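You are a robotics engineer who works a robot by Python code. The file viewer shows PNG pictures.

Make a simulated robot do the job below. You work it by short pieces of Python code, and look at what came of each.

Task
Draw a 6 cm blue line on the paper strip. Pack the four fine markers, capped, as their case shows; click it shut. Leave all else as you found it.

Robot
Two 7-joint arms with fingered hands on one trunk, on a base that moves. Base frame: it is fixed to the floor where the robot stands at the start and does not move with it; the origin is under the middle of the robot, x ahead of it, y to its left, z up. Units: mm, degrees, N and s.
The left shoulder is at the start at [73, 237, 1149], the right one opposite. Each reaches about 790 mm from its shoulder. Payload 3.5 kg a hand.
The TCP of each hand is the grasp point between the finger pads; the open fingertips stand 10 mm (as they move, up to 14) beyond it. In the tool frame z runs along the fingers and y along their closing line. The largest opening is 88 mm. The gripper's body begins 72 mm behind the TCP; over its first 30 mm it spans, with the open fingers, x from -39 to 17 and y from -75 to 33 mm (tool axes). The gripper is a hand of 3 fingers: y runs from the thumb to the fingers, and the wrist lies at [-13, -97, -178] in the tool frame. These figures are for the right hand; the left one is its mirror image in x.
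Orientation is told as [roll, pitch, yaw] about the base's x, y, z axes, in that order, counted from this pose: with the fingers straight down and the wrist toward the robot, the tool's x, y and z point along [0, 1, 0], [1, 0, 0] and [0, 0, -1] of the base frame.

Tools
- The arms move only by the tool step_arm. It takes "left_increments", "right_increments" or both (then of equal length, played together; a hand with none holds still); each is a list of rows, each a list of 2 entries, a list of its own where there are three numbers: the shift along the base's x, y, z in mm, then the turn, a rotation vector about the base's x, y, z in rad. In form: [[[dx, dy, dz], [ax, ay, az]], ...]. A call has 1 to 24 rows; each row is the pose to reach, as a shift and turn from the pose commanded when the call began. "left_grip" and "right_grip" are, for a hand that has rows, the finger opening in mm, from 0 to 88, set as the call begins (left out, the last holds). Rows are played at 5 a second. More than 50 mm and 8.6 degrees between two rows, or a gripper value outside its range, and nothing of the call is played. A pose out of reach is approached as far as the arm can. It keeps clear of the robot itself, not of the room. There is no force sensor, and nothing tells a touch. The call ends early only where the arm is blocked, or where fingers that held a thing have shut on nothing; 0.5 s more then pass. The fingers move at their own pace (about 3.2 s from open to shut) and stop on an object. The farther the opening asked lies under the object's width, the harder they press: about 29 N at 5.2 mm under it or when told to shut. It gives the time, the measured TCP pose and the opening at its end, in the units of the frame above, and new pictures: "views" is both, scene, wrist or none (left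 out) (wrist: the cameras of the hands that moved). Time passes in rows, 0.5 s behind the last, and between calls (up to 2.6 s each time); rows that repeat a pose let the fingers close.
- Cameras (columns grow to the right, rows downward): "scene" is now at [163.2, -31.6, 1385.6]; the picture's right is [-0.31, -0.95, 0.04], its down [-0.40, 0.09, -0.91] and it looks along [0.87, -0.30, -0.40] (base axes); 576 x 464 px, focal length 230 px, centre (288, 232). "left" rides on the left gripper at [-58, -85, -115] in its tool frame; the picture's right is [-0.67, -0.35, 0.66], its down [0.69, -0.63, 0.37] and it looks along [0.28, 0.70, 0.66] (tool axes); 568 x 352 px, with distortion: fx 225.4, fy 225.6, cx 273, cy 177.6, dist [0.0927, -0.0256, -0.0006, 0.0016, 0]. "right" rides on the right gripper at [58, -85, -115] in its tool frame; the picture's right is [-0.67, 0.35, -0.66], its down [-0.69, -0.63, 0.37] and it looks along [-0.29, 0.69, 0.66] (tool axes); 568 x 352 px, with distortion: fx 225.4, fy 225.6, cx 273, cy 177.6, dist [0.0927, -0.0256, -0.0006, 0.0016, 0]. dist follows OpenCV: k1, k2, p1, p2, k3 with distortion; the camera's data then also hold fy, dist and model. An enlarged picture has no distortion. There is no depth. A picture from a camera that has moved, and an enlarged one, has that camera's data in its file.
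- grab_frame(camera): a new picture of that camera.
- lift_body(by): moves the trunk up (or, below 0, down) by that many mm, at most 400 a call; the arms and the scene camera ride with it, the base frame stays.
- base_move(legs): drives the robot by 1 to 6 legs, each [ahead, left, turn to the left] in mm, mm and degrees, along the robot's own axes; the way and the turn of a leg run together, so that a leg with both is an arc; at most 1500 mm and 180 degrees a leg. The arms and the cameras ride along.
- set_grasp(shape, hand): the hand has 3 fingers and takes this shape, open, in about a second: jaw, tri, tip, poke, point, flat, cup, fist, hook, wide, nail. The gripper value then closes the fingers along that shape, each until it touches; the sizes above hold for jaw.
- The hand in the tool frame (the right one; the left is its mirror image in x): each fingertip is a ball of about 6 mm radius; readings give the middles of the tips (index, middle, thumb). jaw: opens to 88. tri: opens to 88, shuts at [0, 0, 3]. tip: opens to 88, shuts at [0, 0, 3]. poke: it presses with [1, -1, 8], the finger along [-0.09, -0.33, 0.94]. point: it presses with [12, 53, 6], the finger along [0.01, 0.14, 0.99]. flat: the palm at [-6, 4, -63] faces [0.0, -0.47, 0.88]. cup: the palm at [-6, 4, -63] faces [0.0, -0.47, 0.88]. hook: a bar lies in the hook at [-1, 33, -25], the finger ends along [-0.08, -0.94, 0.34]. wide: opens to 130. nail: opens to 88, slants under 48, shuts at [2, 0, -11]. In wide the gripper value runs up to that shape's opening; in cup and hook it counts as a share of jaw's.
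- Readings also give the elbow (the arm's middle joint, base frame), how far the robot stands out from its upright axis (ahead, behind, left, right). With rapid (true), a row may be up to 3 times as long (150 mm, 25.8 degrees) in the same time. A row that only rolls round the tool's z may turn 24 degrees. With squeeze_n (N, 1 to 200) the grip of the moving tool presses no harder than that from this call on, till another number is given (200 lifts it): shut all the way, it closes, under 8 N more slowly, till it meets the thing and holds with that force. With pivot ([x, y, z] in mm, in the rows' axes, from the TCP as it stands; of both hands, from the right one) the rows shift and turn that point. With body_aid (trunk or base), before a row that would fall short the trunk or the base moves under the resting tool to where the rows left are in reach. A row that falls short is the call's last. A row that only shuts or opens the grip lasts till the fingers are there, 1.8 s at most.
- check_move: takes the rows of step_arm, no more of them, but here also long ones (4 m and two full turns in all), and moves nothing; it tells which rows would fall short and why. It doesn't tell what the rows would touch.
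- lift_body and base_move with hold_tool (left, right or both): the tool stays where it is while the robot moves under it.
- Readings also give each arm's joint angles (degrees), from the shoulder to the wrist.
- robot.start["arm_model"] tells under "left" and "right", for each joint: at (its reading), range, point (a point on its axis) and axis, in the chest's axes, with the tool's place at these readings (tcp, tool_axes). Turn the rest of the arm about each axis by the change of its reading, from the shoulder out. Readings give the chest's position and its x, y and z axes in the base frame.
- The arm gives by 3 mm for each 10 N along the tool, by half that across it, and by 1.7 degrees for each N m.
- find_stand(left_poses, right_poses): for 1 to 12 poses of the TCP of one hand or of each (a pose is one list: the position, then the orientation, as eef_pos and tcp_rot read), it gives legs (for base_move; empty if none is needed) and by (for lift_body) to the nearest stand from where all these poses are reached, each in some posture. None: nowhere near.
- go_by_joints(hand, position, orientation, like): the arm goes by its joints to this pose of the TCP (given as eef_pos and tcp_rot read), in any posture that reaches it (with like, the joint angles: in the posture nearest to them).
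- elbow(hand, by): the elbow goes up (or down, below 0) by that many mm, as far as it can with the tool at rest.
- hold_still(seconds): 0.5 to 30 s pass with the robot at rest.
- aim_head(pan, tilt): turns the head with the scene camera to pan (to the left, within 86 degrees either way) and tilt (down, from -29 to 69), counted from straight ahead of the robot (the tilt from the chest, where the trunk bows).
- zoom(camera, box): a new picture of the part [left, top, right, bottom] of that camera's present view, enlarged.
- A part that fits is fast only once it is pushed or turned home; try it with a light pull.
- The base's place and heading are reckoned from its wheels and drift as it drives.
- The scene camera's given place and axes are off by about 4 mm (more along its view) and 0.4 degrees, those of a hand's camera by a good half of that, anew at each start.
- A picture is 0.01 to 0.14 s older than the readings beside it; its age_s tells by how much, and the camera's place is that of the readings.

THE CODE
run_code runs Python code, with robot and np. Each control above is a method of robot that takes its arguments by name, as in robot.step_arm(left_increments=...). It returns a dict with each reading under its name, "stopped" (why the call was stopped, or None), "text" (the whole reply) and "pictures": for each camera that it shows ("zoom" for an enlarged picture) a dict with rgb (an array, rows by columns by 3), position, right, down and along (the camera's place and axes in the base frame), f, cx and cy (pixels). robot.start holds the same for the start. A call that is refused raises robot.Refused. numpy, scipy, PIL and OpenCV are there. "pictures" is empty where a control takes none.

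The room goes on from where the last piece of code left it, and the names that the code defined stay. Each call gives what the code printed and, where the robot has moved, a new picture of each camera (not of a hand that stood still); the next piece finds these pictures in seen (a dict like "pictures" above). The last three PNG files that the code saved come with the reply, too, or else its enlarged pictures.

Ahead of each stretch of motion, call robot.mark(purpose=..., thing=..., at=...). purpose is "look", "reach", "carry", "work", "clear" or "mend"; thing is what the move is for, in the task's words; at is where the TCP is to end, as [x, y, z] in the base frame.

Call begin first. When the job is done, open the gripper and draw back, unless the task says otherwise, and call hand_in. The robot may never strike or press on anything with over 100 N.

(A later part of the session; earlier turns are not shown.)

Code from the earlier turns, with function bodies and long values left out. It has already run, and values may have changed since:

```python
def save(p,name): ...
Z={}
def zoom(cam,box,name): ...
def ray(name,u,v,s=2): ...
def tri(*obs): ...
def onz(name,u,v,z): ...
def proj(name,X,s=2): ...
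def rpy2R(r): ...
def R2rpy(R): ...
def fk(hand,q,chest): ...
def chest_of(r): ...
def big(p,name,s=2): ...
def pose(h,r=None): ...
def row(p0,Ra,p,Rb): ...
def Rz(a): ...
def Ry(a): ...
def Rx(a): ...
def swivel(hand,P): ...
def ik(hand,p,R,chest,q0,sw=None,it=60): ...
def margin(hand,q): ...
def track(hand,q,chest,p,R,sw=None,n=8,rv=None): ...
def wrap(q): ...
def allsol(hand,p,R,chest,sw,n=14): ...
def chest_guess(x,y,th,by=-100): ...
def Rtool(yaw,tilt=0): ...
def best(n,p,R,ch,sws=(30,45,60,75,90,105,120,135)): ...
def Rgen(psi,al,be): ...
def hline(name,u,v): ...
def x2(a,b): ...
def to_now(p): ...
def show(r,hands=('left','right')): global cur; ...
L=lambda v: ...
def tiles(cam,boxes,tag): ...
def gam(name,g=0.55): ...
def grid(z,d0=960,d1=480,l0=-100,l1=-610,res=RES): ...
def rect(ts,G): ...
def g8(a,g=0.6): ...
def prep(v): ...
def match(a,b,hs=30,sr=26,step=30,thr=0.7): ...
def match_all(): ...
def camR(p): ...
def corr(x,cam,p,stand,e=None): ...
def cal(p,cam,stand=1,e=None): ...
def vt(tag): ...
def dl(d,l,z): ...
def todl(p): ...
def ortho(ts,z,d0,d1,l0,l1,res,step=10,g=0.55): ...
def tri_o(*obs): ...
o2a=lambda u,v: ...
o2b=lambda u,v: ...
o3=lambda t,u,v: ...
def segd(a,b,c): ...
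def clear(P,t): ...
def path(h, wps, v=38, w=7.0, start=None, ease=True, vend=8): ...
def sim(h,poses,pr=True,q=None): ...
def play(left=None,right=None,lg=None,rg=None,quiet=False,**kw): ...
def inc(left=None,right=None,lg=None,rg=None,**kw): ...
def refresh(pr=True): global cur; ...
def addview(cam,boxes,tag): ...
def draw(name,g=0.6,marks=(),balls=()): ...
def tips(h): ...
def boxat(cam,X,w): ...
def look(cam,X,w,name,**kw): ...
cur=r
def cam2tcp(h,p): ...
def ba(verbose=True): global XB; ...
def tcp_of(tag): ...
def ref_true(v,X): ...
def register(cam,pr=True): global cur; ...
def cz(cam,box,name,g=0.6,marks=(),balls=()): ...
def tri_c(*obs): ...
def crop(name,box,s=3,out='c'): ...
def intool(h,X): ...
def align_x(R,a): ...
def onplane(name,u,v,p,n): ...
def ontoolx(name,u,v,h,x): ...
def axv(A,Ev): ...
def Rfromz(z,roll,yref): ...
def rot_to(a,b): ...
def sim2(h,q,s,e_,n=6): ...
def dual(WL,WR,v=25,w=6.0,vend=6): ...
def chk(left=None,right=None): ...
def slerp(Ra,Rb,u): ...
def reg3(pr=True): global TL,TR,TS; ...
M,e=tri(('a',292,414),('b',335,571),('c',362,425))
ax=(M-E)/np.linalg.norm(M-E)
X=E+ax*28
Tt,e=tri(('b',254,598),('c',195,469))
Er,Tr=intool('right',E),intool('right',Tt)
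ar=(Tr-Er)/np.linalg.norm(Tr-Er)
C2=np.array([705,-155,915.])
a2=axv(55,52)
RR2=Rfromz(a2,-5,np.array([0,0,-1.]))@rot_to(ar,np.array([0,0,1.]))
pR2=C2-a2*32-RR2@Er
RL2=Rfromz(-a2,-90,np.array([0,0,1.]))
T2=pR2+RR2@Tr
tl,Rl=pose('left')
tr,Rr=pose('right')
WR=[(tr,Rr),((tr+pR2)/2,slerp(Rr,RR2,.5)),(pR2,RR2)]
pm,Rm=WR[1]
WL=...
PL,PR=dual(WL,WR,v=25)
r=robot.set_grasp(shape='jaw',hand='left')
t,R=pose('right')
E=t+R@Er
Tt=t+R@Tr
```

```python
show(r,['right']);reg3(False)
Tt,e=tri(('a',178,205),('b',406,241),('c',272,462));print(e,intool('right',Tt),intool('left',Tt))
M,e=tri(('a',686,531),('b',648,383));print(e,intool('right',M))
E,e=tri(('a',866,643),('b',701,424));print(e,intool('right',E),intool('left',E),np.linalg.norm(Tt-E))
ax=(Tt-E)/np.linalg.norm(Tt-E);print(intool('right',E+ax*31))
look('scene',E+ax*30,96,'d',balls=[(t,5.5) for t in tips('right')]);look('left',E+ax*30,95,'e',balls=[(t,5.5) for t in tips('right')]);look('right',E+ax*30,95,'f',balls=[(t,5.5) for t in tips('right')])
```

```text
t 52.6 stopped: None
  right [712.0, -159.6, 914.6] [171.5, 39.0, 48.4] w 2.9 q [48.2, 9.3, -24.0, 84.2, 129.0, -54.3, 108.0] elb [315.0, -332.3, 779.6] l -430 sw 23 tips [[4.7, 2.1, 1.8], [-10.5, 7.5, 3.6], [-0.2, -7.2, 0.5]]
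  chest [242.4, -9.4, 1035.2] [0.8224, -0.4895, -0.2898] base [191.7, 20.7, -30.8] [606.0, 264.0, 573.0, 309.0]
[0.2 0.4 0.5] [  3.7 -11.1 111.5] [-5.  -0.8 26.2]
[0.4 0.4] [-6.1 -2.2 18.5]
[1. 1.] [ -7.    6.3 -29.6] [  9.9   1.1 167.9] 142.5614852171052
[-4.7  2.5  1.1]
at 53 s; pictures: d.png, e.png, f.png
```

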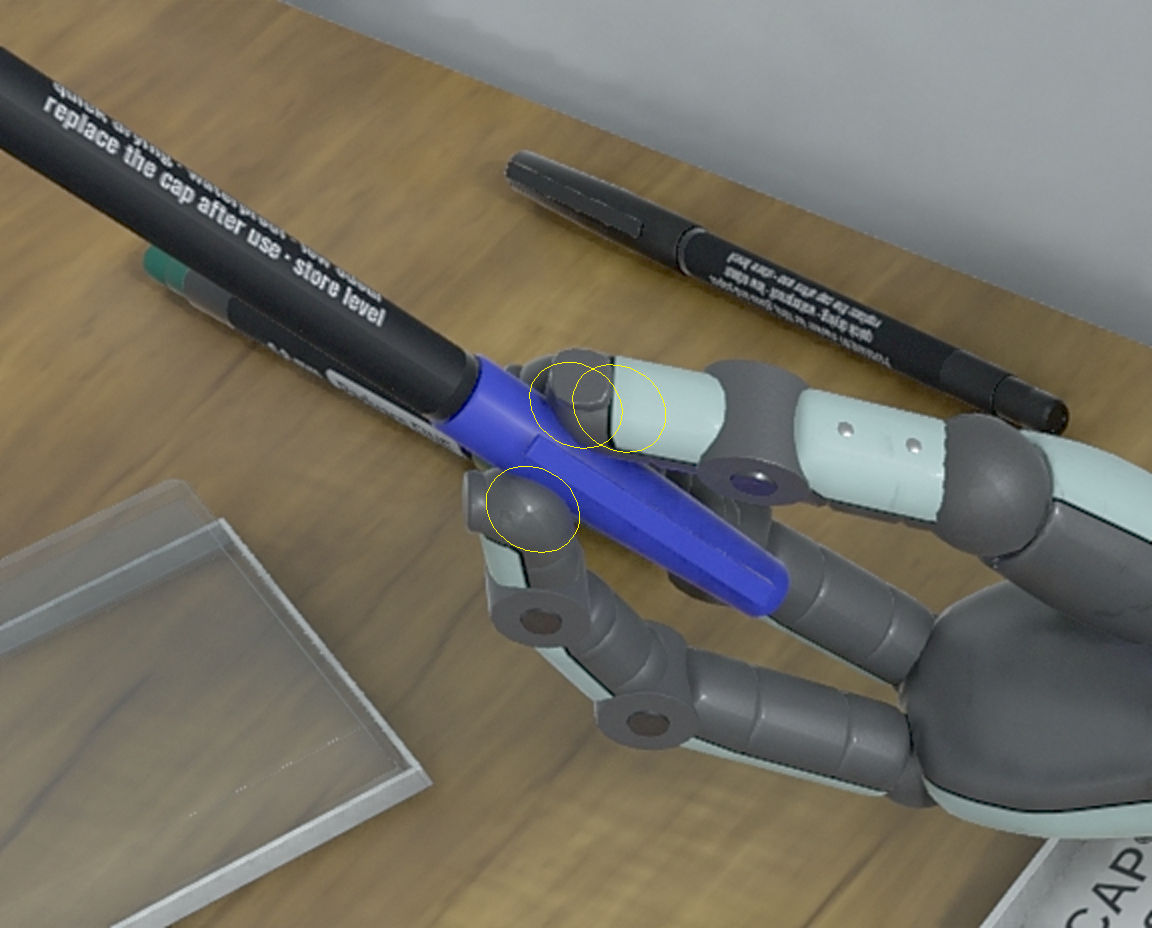

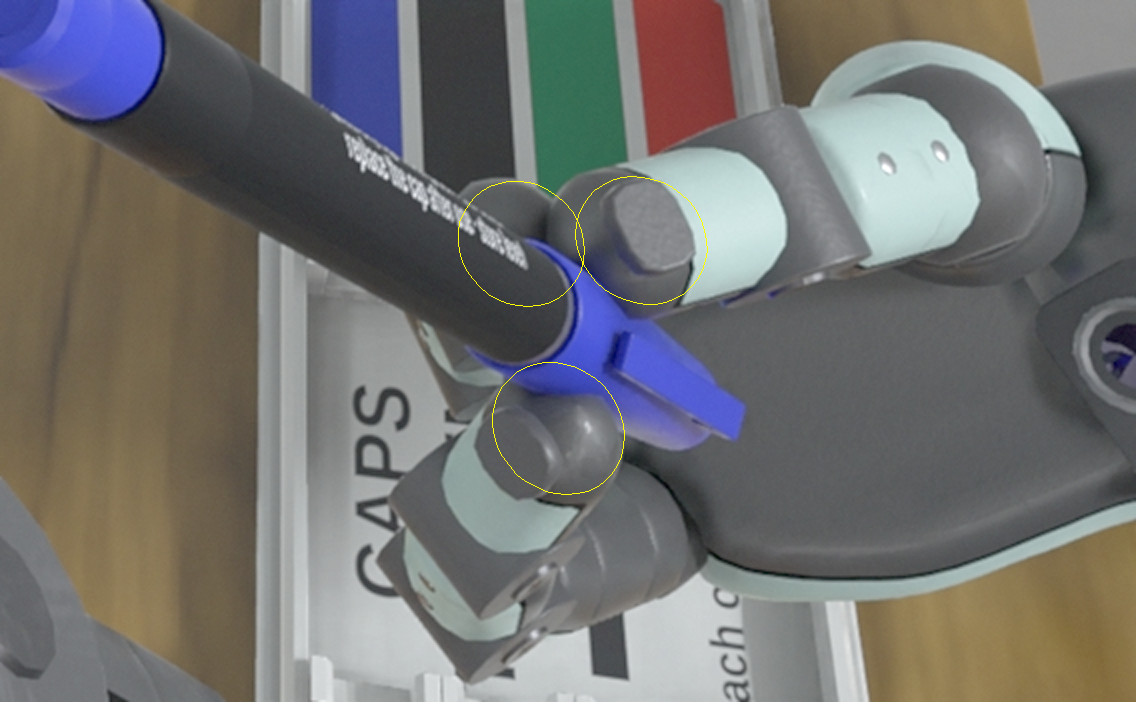

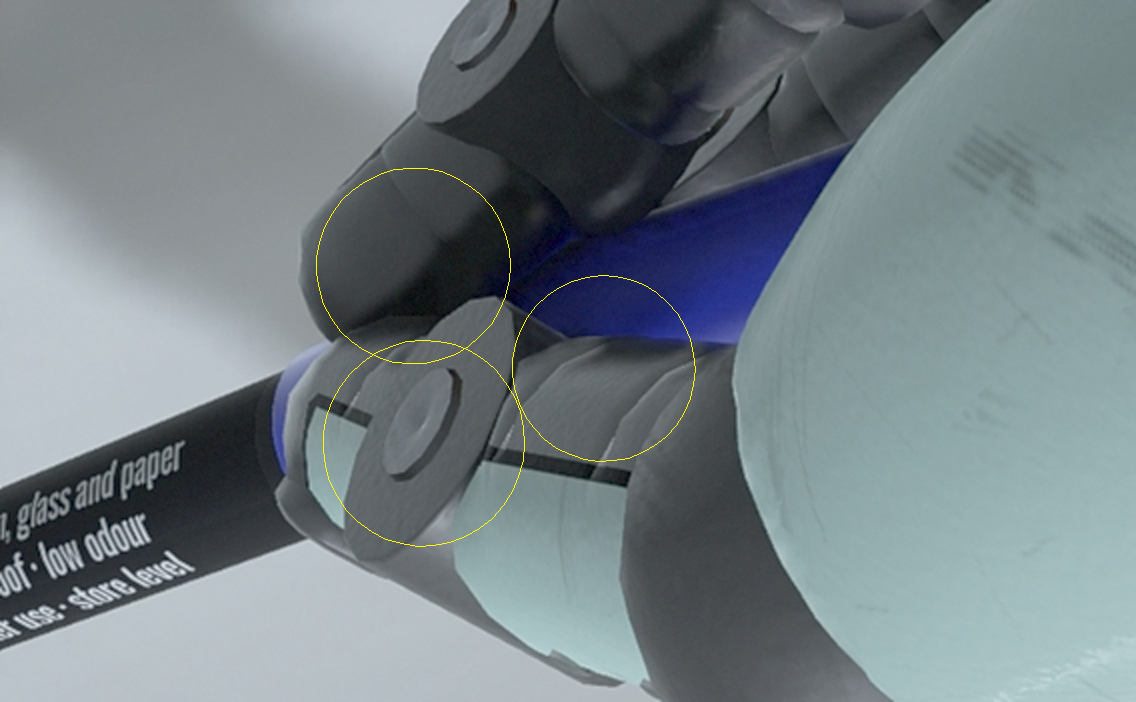

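```python
t,R=pose('right');Gp=t+R@np.array([-4.8,1.8,1.1]);ax=(Tt-Gp)/np.linalg.norm(Tt-Gp)
tl,Rl=pose('left');bl=np.array([-0.03,-0.05,1]);bl/=np.linalg.norm(bl)
R2=rot_to(Rl@bl,-ax)@Rl;pL=Tt-ax*57-R2@np.array([3,0,3])
ps=path('left',[(pL+ax*68,R2),(pL,R2)],v=14,w=5,vend=3);sim('left',ps)
r=play(left=ps,lg=24);show(r,['right']);reg3()
print(intool('left',Tt),intool('left',Tt-ax*57))
X=Tt-ax*70
look('scene',X,170,'a',marks=[E,Tt]);look('left',X,160,'b',marks=[Tt-ax*57,Tt-ax*80]);look('right',X,160,'c',marks=[Tt-ax*57,Tt])
```

```text
sim 10 rows; end q [115.  88. -89. 126.  87. -45.  96.] sw 105.0 min margin/obst/sw/wall [ 18. 109. 100. 195.]
t 55.1 stopped: None
  left [722.8, -131.7, 960.1] [-31.1, -2.9, -33.1] w 24.9 q [115.8, 87.9, -90.4, 125.9, 86.9, -44.8, 96.2] elb [660.8, 297.0, 1142.5] l 10 sw 105 tips [[-4.7, 17.9, 3.1], [9.1, 17.8, 2.6], [0.0, -18.8, 1.9]]
  chest [242.5, -9.7, 1035.0] [0.8223, -0.4894, -0.2903] base [191.7, 20.7, -30.8] [605.0, 264.0, 551.0, 309.0]
["left joints allow a turn about the tool's z of: [20.0, -100.0]"]
t 55.1 stopped: None
  right [711.9, -159.7, 914.6] [171.5, 39.0, 48.4] w 3.3 q [48.2, 9.4, -24.0, 84.3, 128.9, -54.2, 108.1] elb [313.9, -330.4, 780.6] l -428 sw 23 tips [[4.0, 0.6, 1.2], [-12.4, 7.2, 2.8], [1.2, -7.2, 2.6]]
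  chest [242.5, -9.7, 1035.0] [0.8223, -0.4894, -0.2903] base [191.7, 20.7, -30.8] [605.0, 264.0, 551.0, 309.0]
["left joints allow a turn about the tool's z of: [20.0, -100.0]"]
left reg n 262 e [-0.11  0.1  -0.98  0.    0.02  0.08] res 0.04
  tcp [ 721.  -130.4  959.7] dl [ 609.9 -406.   959.7] [-30.9  -2.8 -33.2]
right reg n 141 e [-1.29 -0.46 -1.24  0.04  0.01  0.01] res 0.03
  tcp [ 708.5 -157.5  912.2] dl [ 587.7 -425.9  912.2] [171.5  39.1  48.4]
scene reg n 1246 e [-0.48  0.44  0.04 -0.01 -0.02 -0.02] res 0.04
[  5.3   2.8 -55.9] [ 3.6 -0.   1. ]
at 55 s; pictures: scene, left, a.png, b.png, c.png
```

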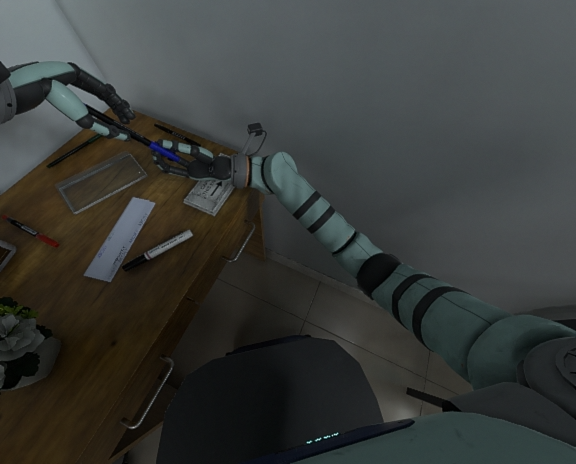

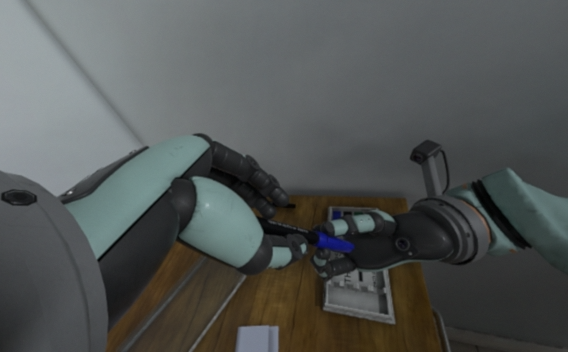

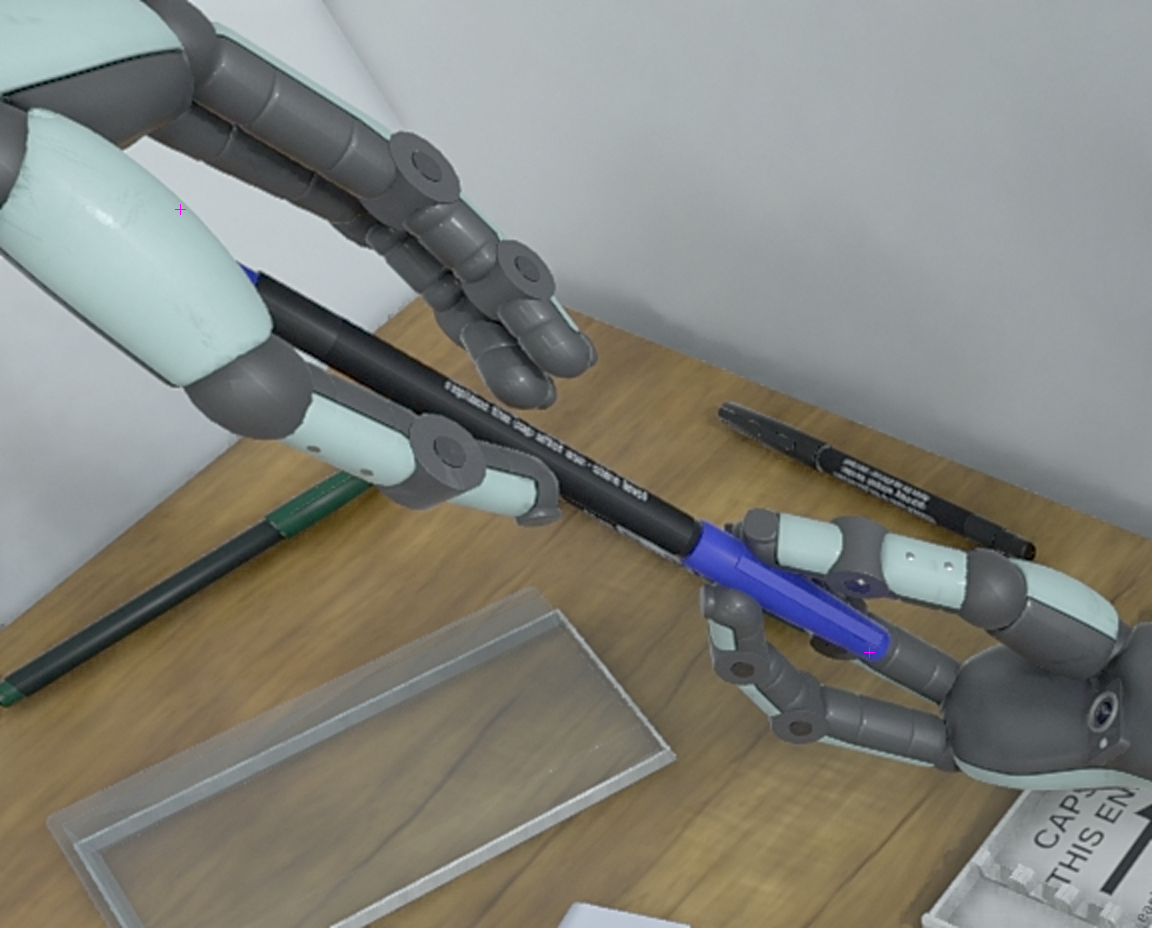

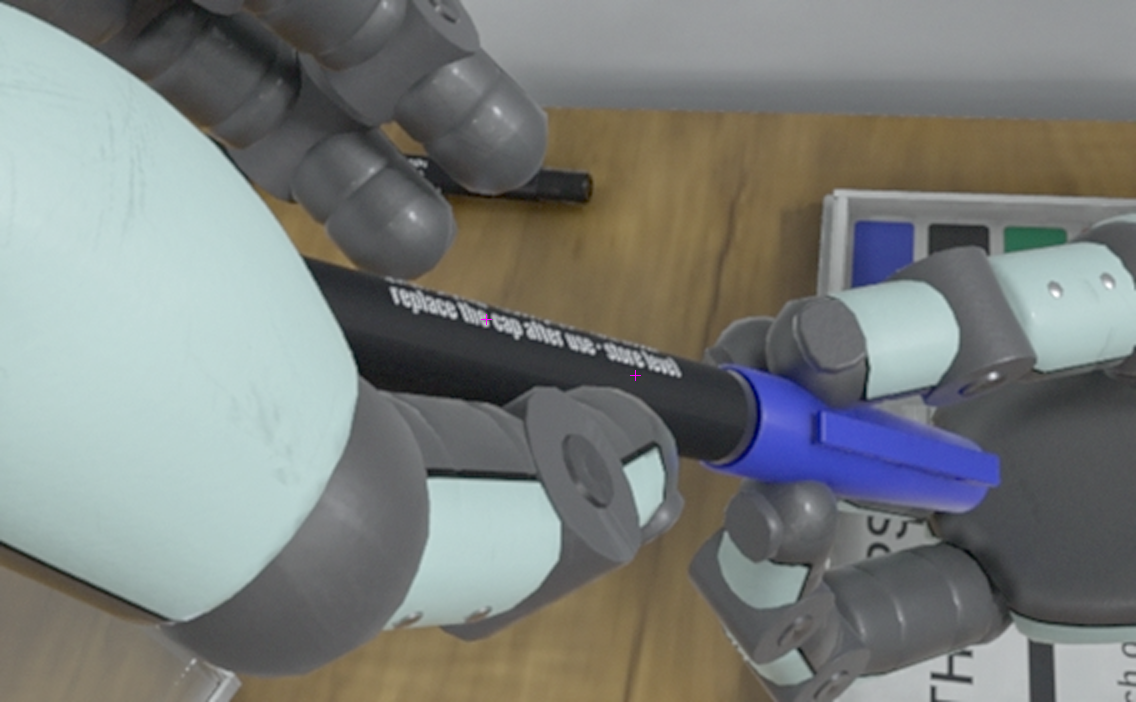

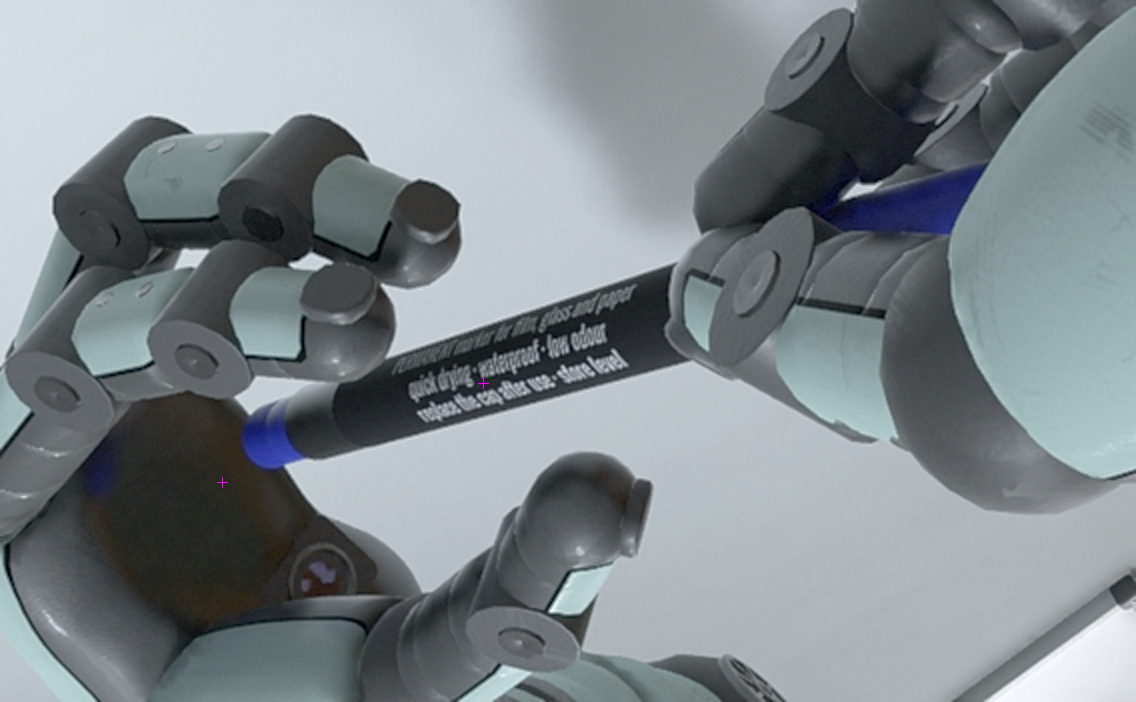

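```python
def line3(*views):
    N=[];C=[]
    for name,a,b in views:
        c,d1=ray(name,*a);c,d2=ray(name,*b);n=np.cross(d1,d2);N.append(n/np.linalg.norm(n));C.append(c)
    N=np.array(N);k=(N*np.array(C)).sum(1);u,s,v=np.linalg.svd(N);d=v[-1]
    p=np.linalg.lstsq(np.r_[N,[d]],np.r_[k,d@pose('left')[0]],rcond=None)[0]
    return p,d,N@p-k,s
def online(name,u,v,p,d):
    c,e=ray(name,u,v);t=np.linalg.lstsq(np.c_[d,-e],c-p,rcond=None)[0];return p+d*t[0]
p,d,e,s=line3(('a',(337,343),(692,541)),('b',(345,322),(730,415)),('c',(268,438),(680,314)));print(e,s)
M=online('a',692,541,p,d);E=online('a',884,642,p,d);ax=(M-E)/np.linalg.norm(M-E);Tt=E+ax*143
for s_ in (0,31,48,88,143):print(s_,intool('left',E+ax*s_),intool('right',E+ax*s_))
x,e=tri(('a',692,541),('b',730,415));print(intool('left',x),e)
for n,o in [('Lidx',(('a',560,348),('b',492,140),('c',345,332))),('Lmid',(('a',519,381),('b',400,227),('c',415,243))),('Lth',(('a',527,480),('b',612,455),('c',580,510)))]:
    x,e=tri(*o);print(n,intool('left',x),e)
for n,o in [('Rmid',(('a',733,607),('b',793,520))),('Rth',(('a',762,540),('b',822,352),('c',728,285)))]:
    x,e=tri(*o);print(n,intool('right',x),e)
```

```text
[-0.1  0.1  0. ] [1.4 1.  0. ]
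0 [-3.3 -4.9 85.9] [ -7.6   1.5 -29.8]
31 [ 0.5 -3.5 55.2] [-5.6  0.7  1.1]
48 [ 2.6 -2.8 38.3] [-4.5  0.2 18.1]
88 [ 7.5 -1.  -1.3] [-2.  -0.8 58. ]
143 [ 14.1   1.4 -55.9] [  1.6  -2.2 112.9]
[ 1.8 -3.5 38.9] [0.1 0.1]
Lidx [-5.3 17.2  2.8] [0.5 0.4 0.2]
Lmid [ 8.8 17.2  2.9] [0.3 0.2 0.3]
Lth [ -0.9 -17.7   2.6] [0.6 0.5 0.2]
Rmid [-13.    6.    4.5] [0.2 0.2]
Rth [ 0.6 -6.2  4.4] [0.9 1.  1. ]
at 55 s; pictures: none, as the robot has not moved
```

```python
tl,Rl=pose('left');d=Rl@np.array([5.0,-0.5,0.5])
r=inc(left=[d,d,d,d],lg=0,squeeze_n=12);show(r,['right']);reg3(False)
look('scene',X,170,'a',marks=[E,M]);look('left',X,160,'b',marks=[E,M]);look('right',X,160,'c',marks=[M,Tt])
```

```text
t 56.4 stopped: None
  left [723.2, -128.4, 957.1] [-31.1, -2.9, -33.1] w 3.8 q [115.2, 88.5, -90.5, 126.1, 86.5, -44.2, 95.5] elb [661.3, 299.5, 1140.0] l 12 sw 105 tips [[-5.2, 5.0, 3.2], [9.1, 5.9, 3.3], [0.1, -11.2, 2.2]]
  chest [242.4, -9.7, 1035.0] [0.8224, -0.4894, -0.2903] base [191.7, 20.7, -30.8] [605.0, 264.0, 553.0, 309.0]
["left joints allow a turn about the tool's z of: [20.0, -100.0]"]
t 56.4 stopped: None
  right [711.9, -159.7, 914.5] [171.5, 39.0, 48.4] w 3.4 q [48.2, 9.3, -24.0, 84.3, 128.9, -54.2, 108.1] elb [312.2, -332.7, 779.7] l -429 sw 23 tips [[4.0, 0.6, 1.2], [-12.4, 7.2, 2.8], [-1.5, -7.0, 2.1]]
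  chest [242.4, -9.7, 1035.0] [0.8224, -0.4894, -0.2903] base [191.7, 20.7, -30.8] [605.0, 264.0, 553.0, 309.0]
["left joints allow a turn about the tool's z of: [20.0, -100.0]"]
at 56 s; pictures: scene, left, a.png, b.png, c.png
```

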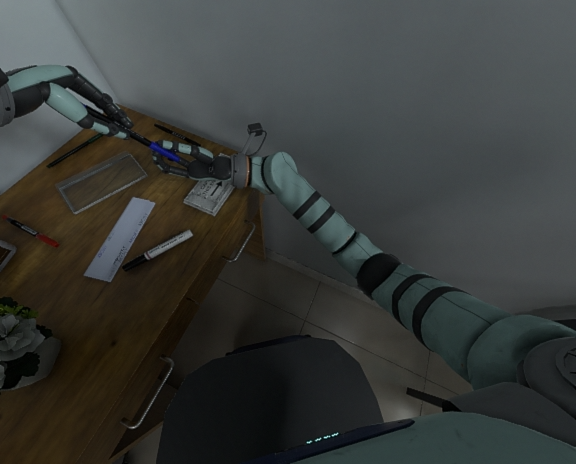

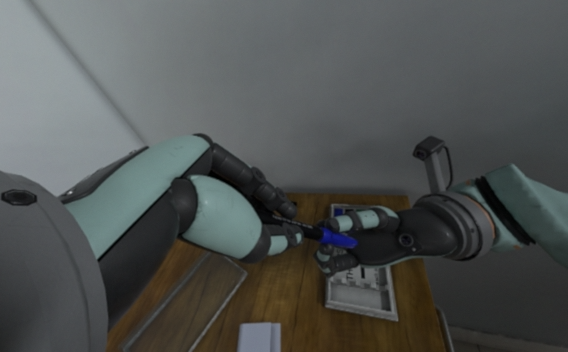

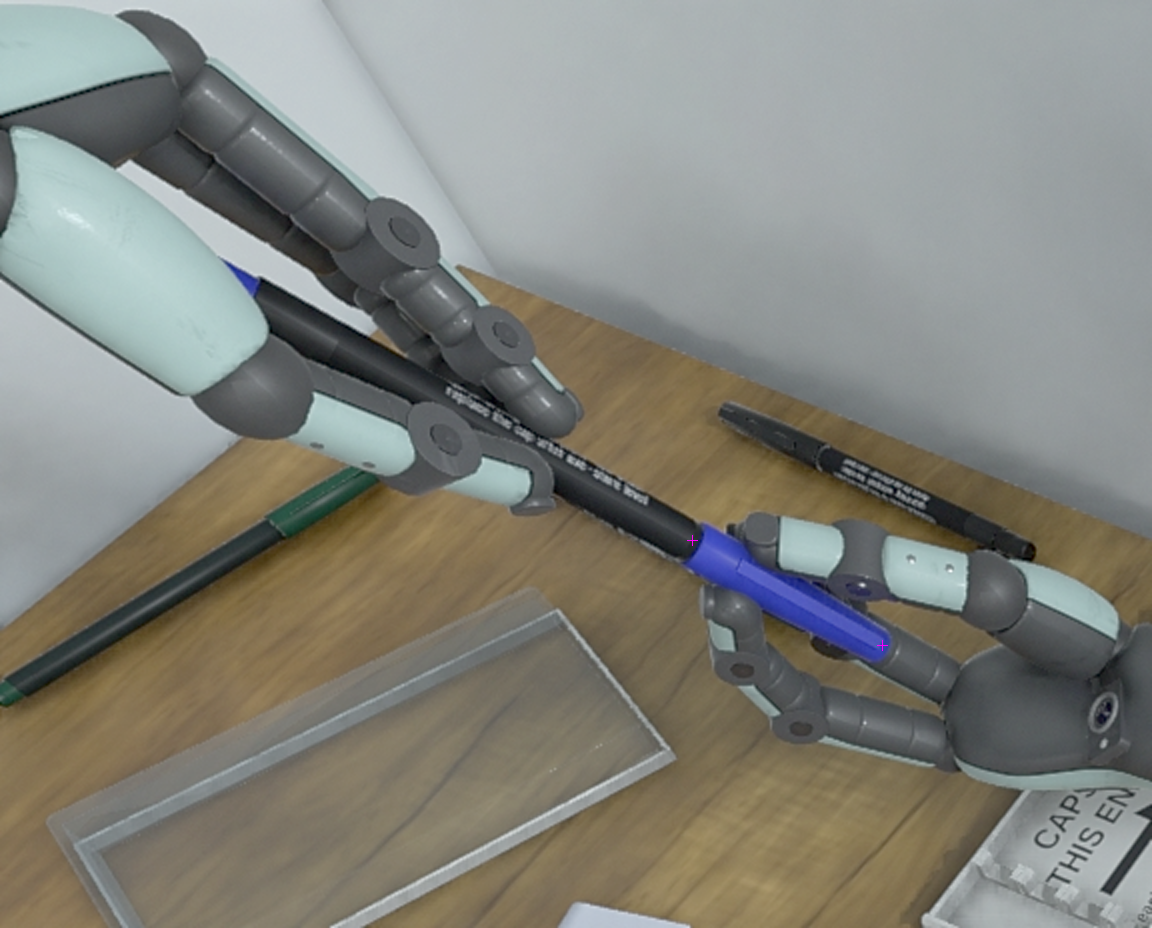

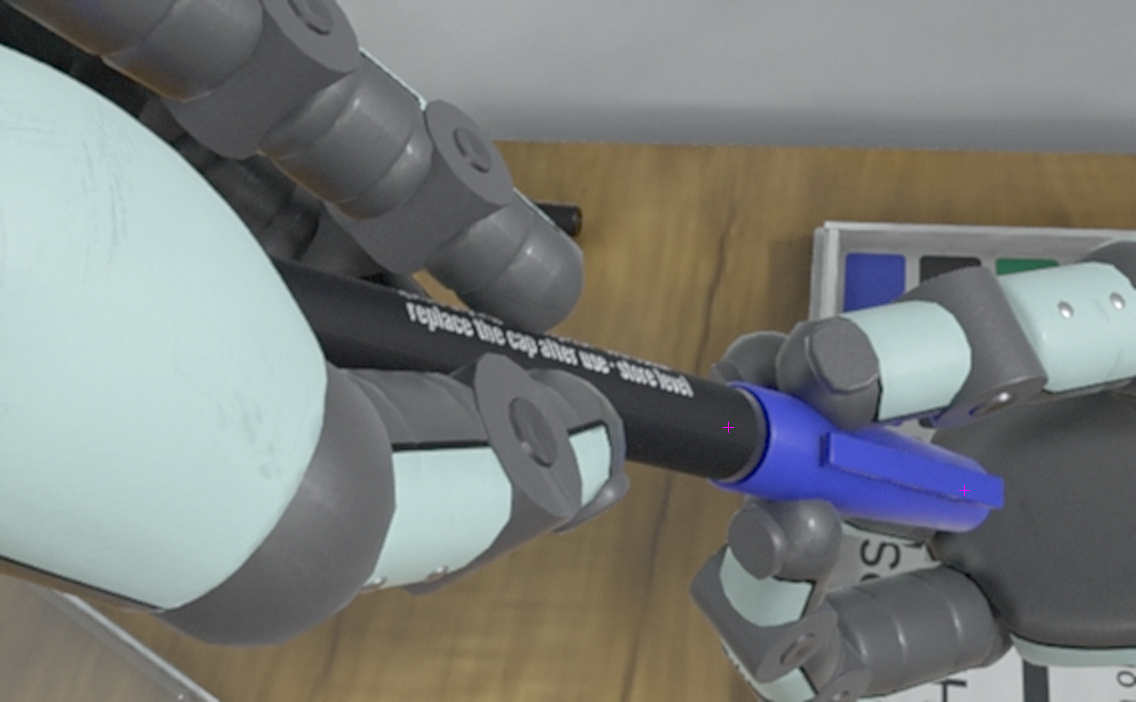

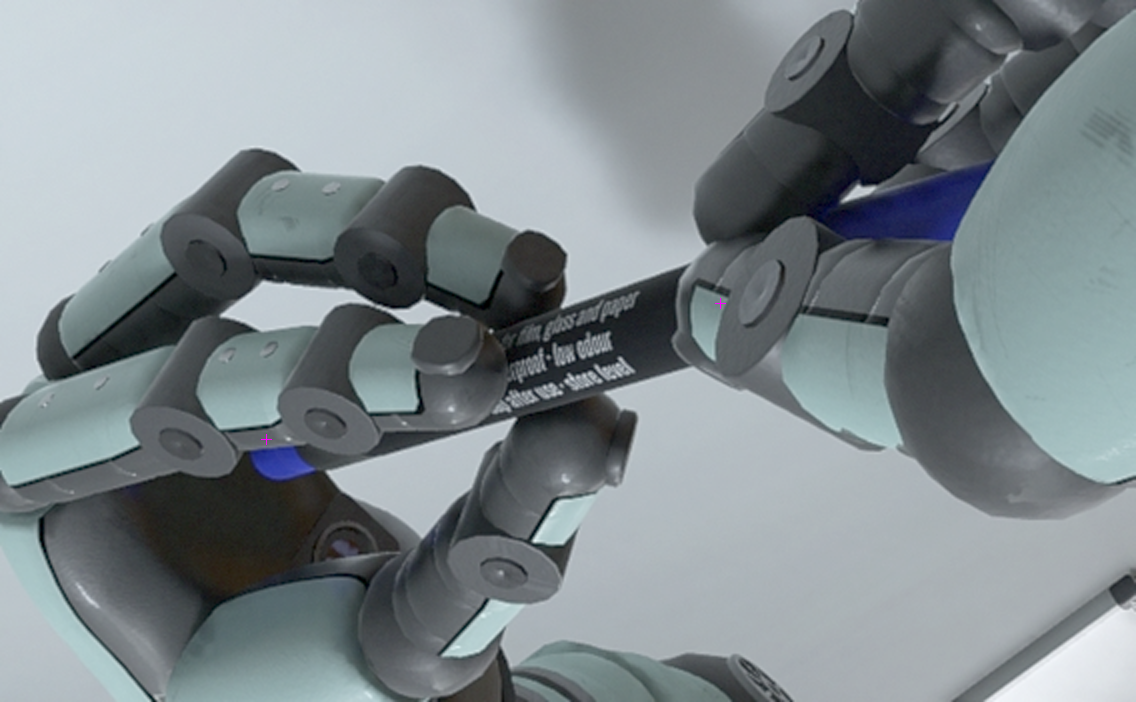

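```python
tl,Rl=pose('left');PLJ=(tl.copy(),Rl.copy());PRJ=pose('right');AXJ=ax.copy();EJ=E.copy();MJ=M.copy();QJ=(cur['left_joint angles'],cur['right_joint angles'])
for k in 'abc':Z['J'+k]=Z[k]
look('scene',M,96,'Js');look('left',M,95,'Jl')
robot.mark(purpose='work',thing='cap of the blue marker',at=L(tl+ax*55))
r=inc(left=[ax*s for s in (1,3,6,10,14)]);show(r,['right']);reg3(False)
print((pose('left')[0]-tl)@ax,(pose('right')[0]-PRJ[0])@ax)
look('scene',X,170,'a',marks=[E,M]);look('left',M,160,'b',marks=[E,M]);look('right',X,160,'c',marks=[M,Tt])
```

```text
t 57.9 stopped: None
  left [728.3, -123.1, 968.5] [-31.1, -2.9, -33.1] w 2.2 q [116.3, 89.8, -90.0, 125.2, 91.0, -44.9, 91.8] elb [655.6, 303.1, 1145.8] l 18 sw 104 tips [[-5.2, 0.1, 2.8], [10.6, 7.0, 4.2], [-1.2, -7.4, 1.9]]
  chest [242.4, -9.7, 1035.0] [0.8223, -0.4894, -0.2902] base [191.7, 20.7, -30.8] [605.0, 264.0, 556.0, 309.0]
["left joints allow a turn about the tool's z of: [20.0, -100.0]"]
t 57.9 stopped: None
  right [709.5, -157.4, 913.1] [171.5, 39.0, 48.4] w 3.0 q [48.3, 9.4, -24.1, 84.5, 128.8, -54.0, 108.2] elb [313.0, -330.3, 782.0] l -427 sw 23 tips [[4.8, -4.1, 0.0], [-9.0, 9.1, 3.4], [-1.5, -8.1, 2.0]]
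  chest [242.4, -9.7, 1035.0] [0.8223, -0.4894, -0.2902] base [191.7, 20.7, -30.8] [605.0, 264.0, 556.0, 309.0]
["left joints allow a turn about the tool's z of: [20.0, -100.0]"]
13.527175927198838 1.234468463094841
at 58 s; pictures: scene, left, a.png, b.png, c.png
```

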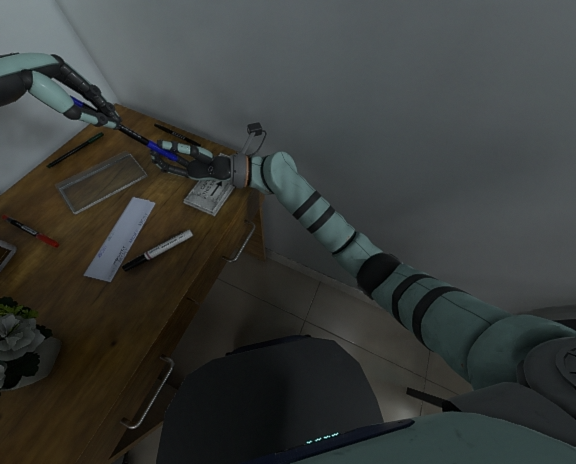

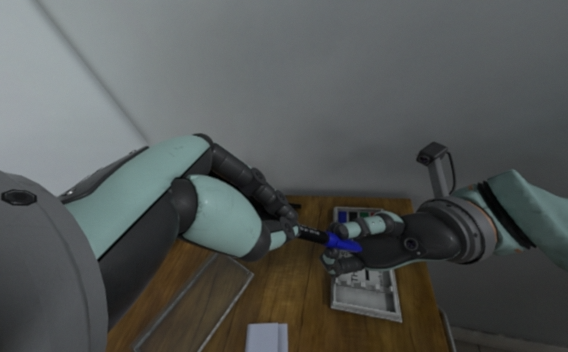

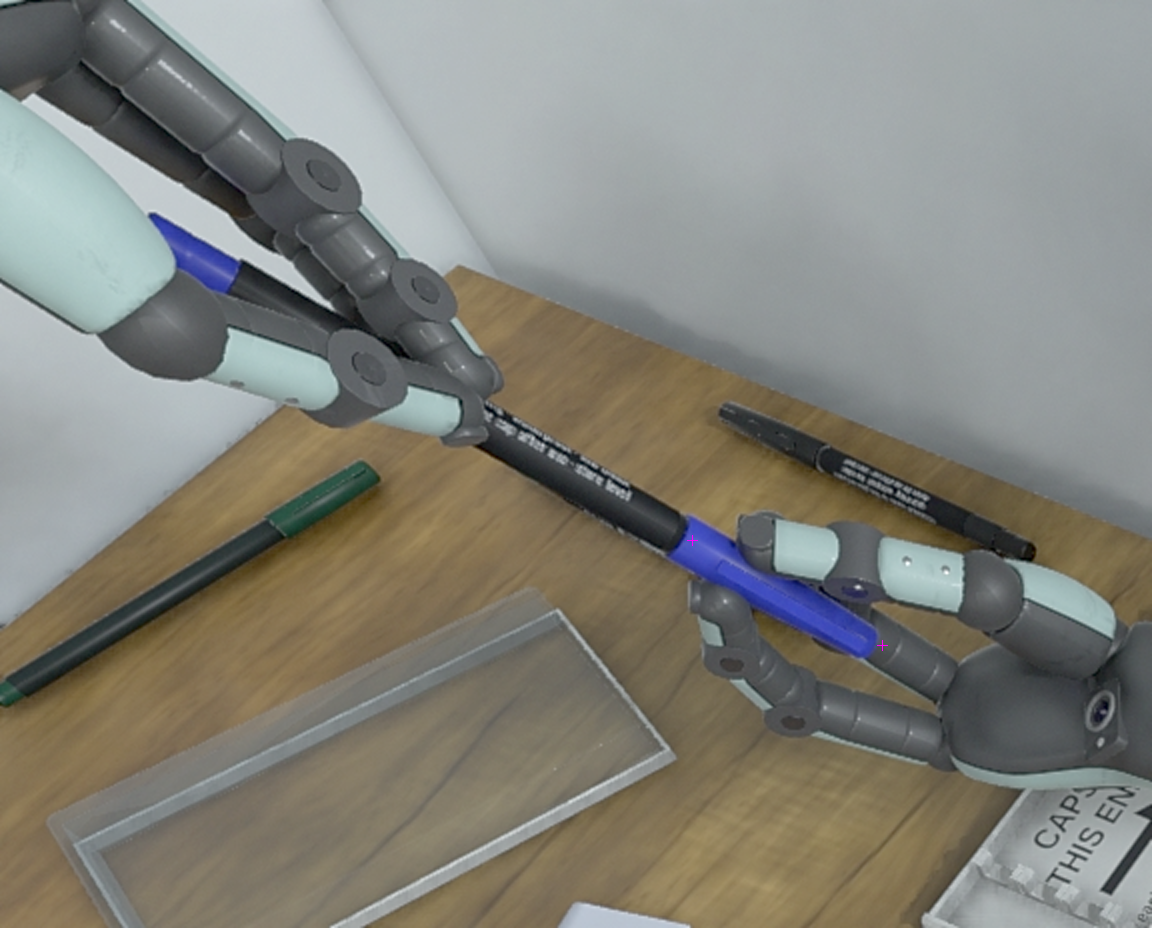

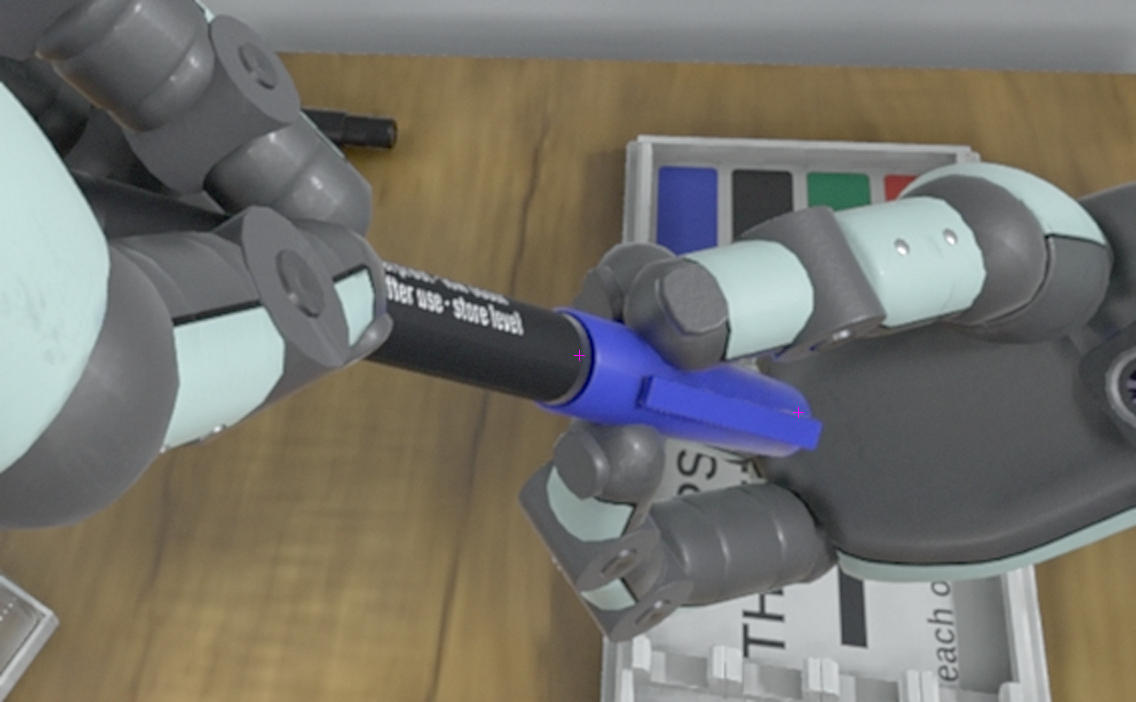

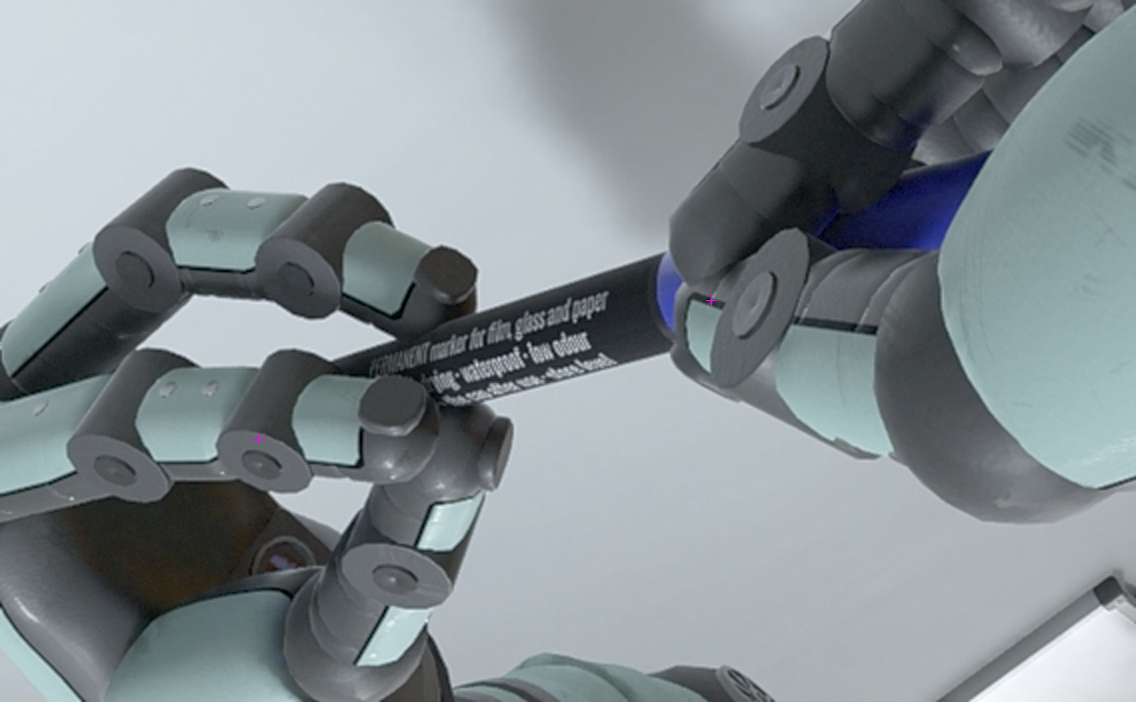

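```python
robot.mark(purpose='mend',thing='barrel of the blue marker',at=L(PLJ[0]))
r=inc(left=[[0,0,0],[0,0,0],-ax*3,-ax*9,-ax*14,-ax*15],lg=16);show(r,['right']);reg3(False)
print((pose('left')[0]-tl)@ax,(pose('right')[0]-PRJ[0])@ax)
look('scene',X,170,'a',marks=[E,M]);look('left',M,160,'b',marks=[E,M]);look('right',X,160,'c',marks=[M,Tt])
```

```text
t 60.2 stopped: None
  left [724.3, -128.3, 957.7] [-31.1, -2.9, -33.1] w 17.8 q [115.0, 88.4, -90.1, 126.1, 86.6, -44.5, 95.6] elb [661.9, 301.0, 1139.7] l 13 sw 105 tips [[-5.3, 13.6, 3.3], [8.1, 15.0, 3.4], [0.2, -14.0, 1.9]]
  chest [242.4, -9.7, 1035.0] [0.8224, -0.4894, -0.2903] base [191.7, 20.7, -30.8] [605.0, 264.0, 553.0, 309.0]
["left joints allow a turn about the tool's z of: [20.0, -100.0]"]
t 60.2 stopped: None
  right [709.2, -158.4, 913.2] [171.5, 39.0, 48.4] w 1.4 q [48.2, 9.4, -24.0, 84.4, 128.9, -54.2, 108.1] elb [310.7, -329.5, 781.3] l -426 sw 23 tips [[3.6, -2.7, 0.6], [-10.5, 7.5, 4.7], [-1.1, -8.4, 2.0]]
  chest [242.4, -9.7, 1035.0] [0.8224, -0.4894, -0.2903] base [191.7, 20.7, -30.8] [605.0, 264.0, 553.0, 309.0]
["left joints allow a turn about the tool's z of: [20.0, -100.0]"]
0.31619508644297095 0.20645626041621365
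at 60 s; pictures: scene, left, a.png, b.png, c.png
```

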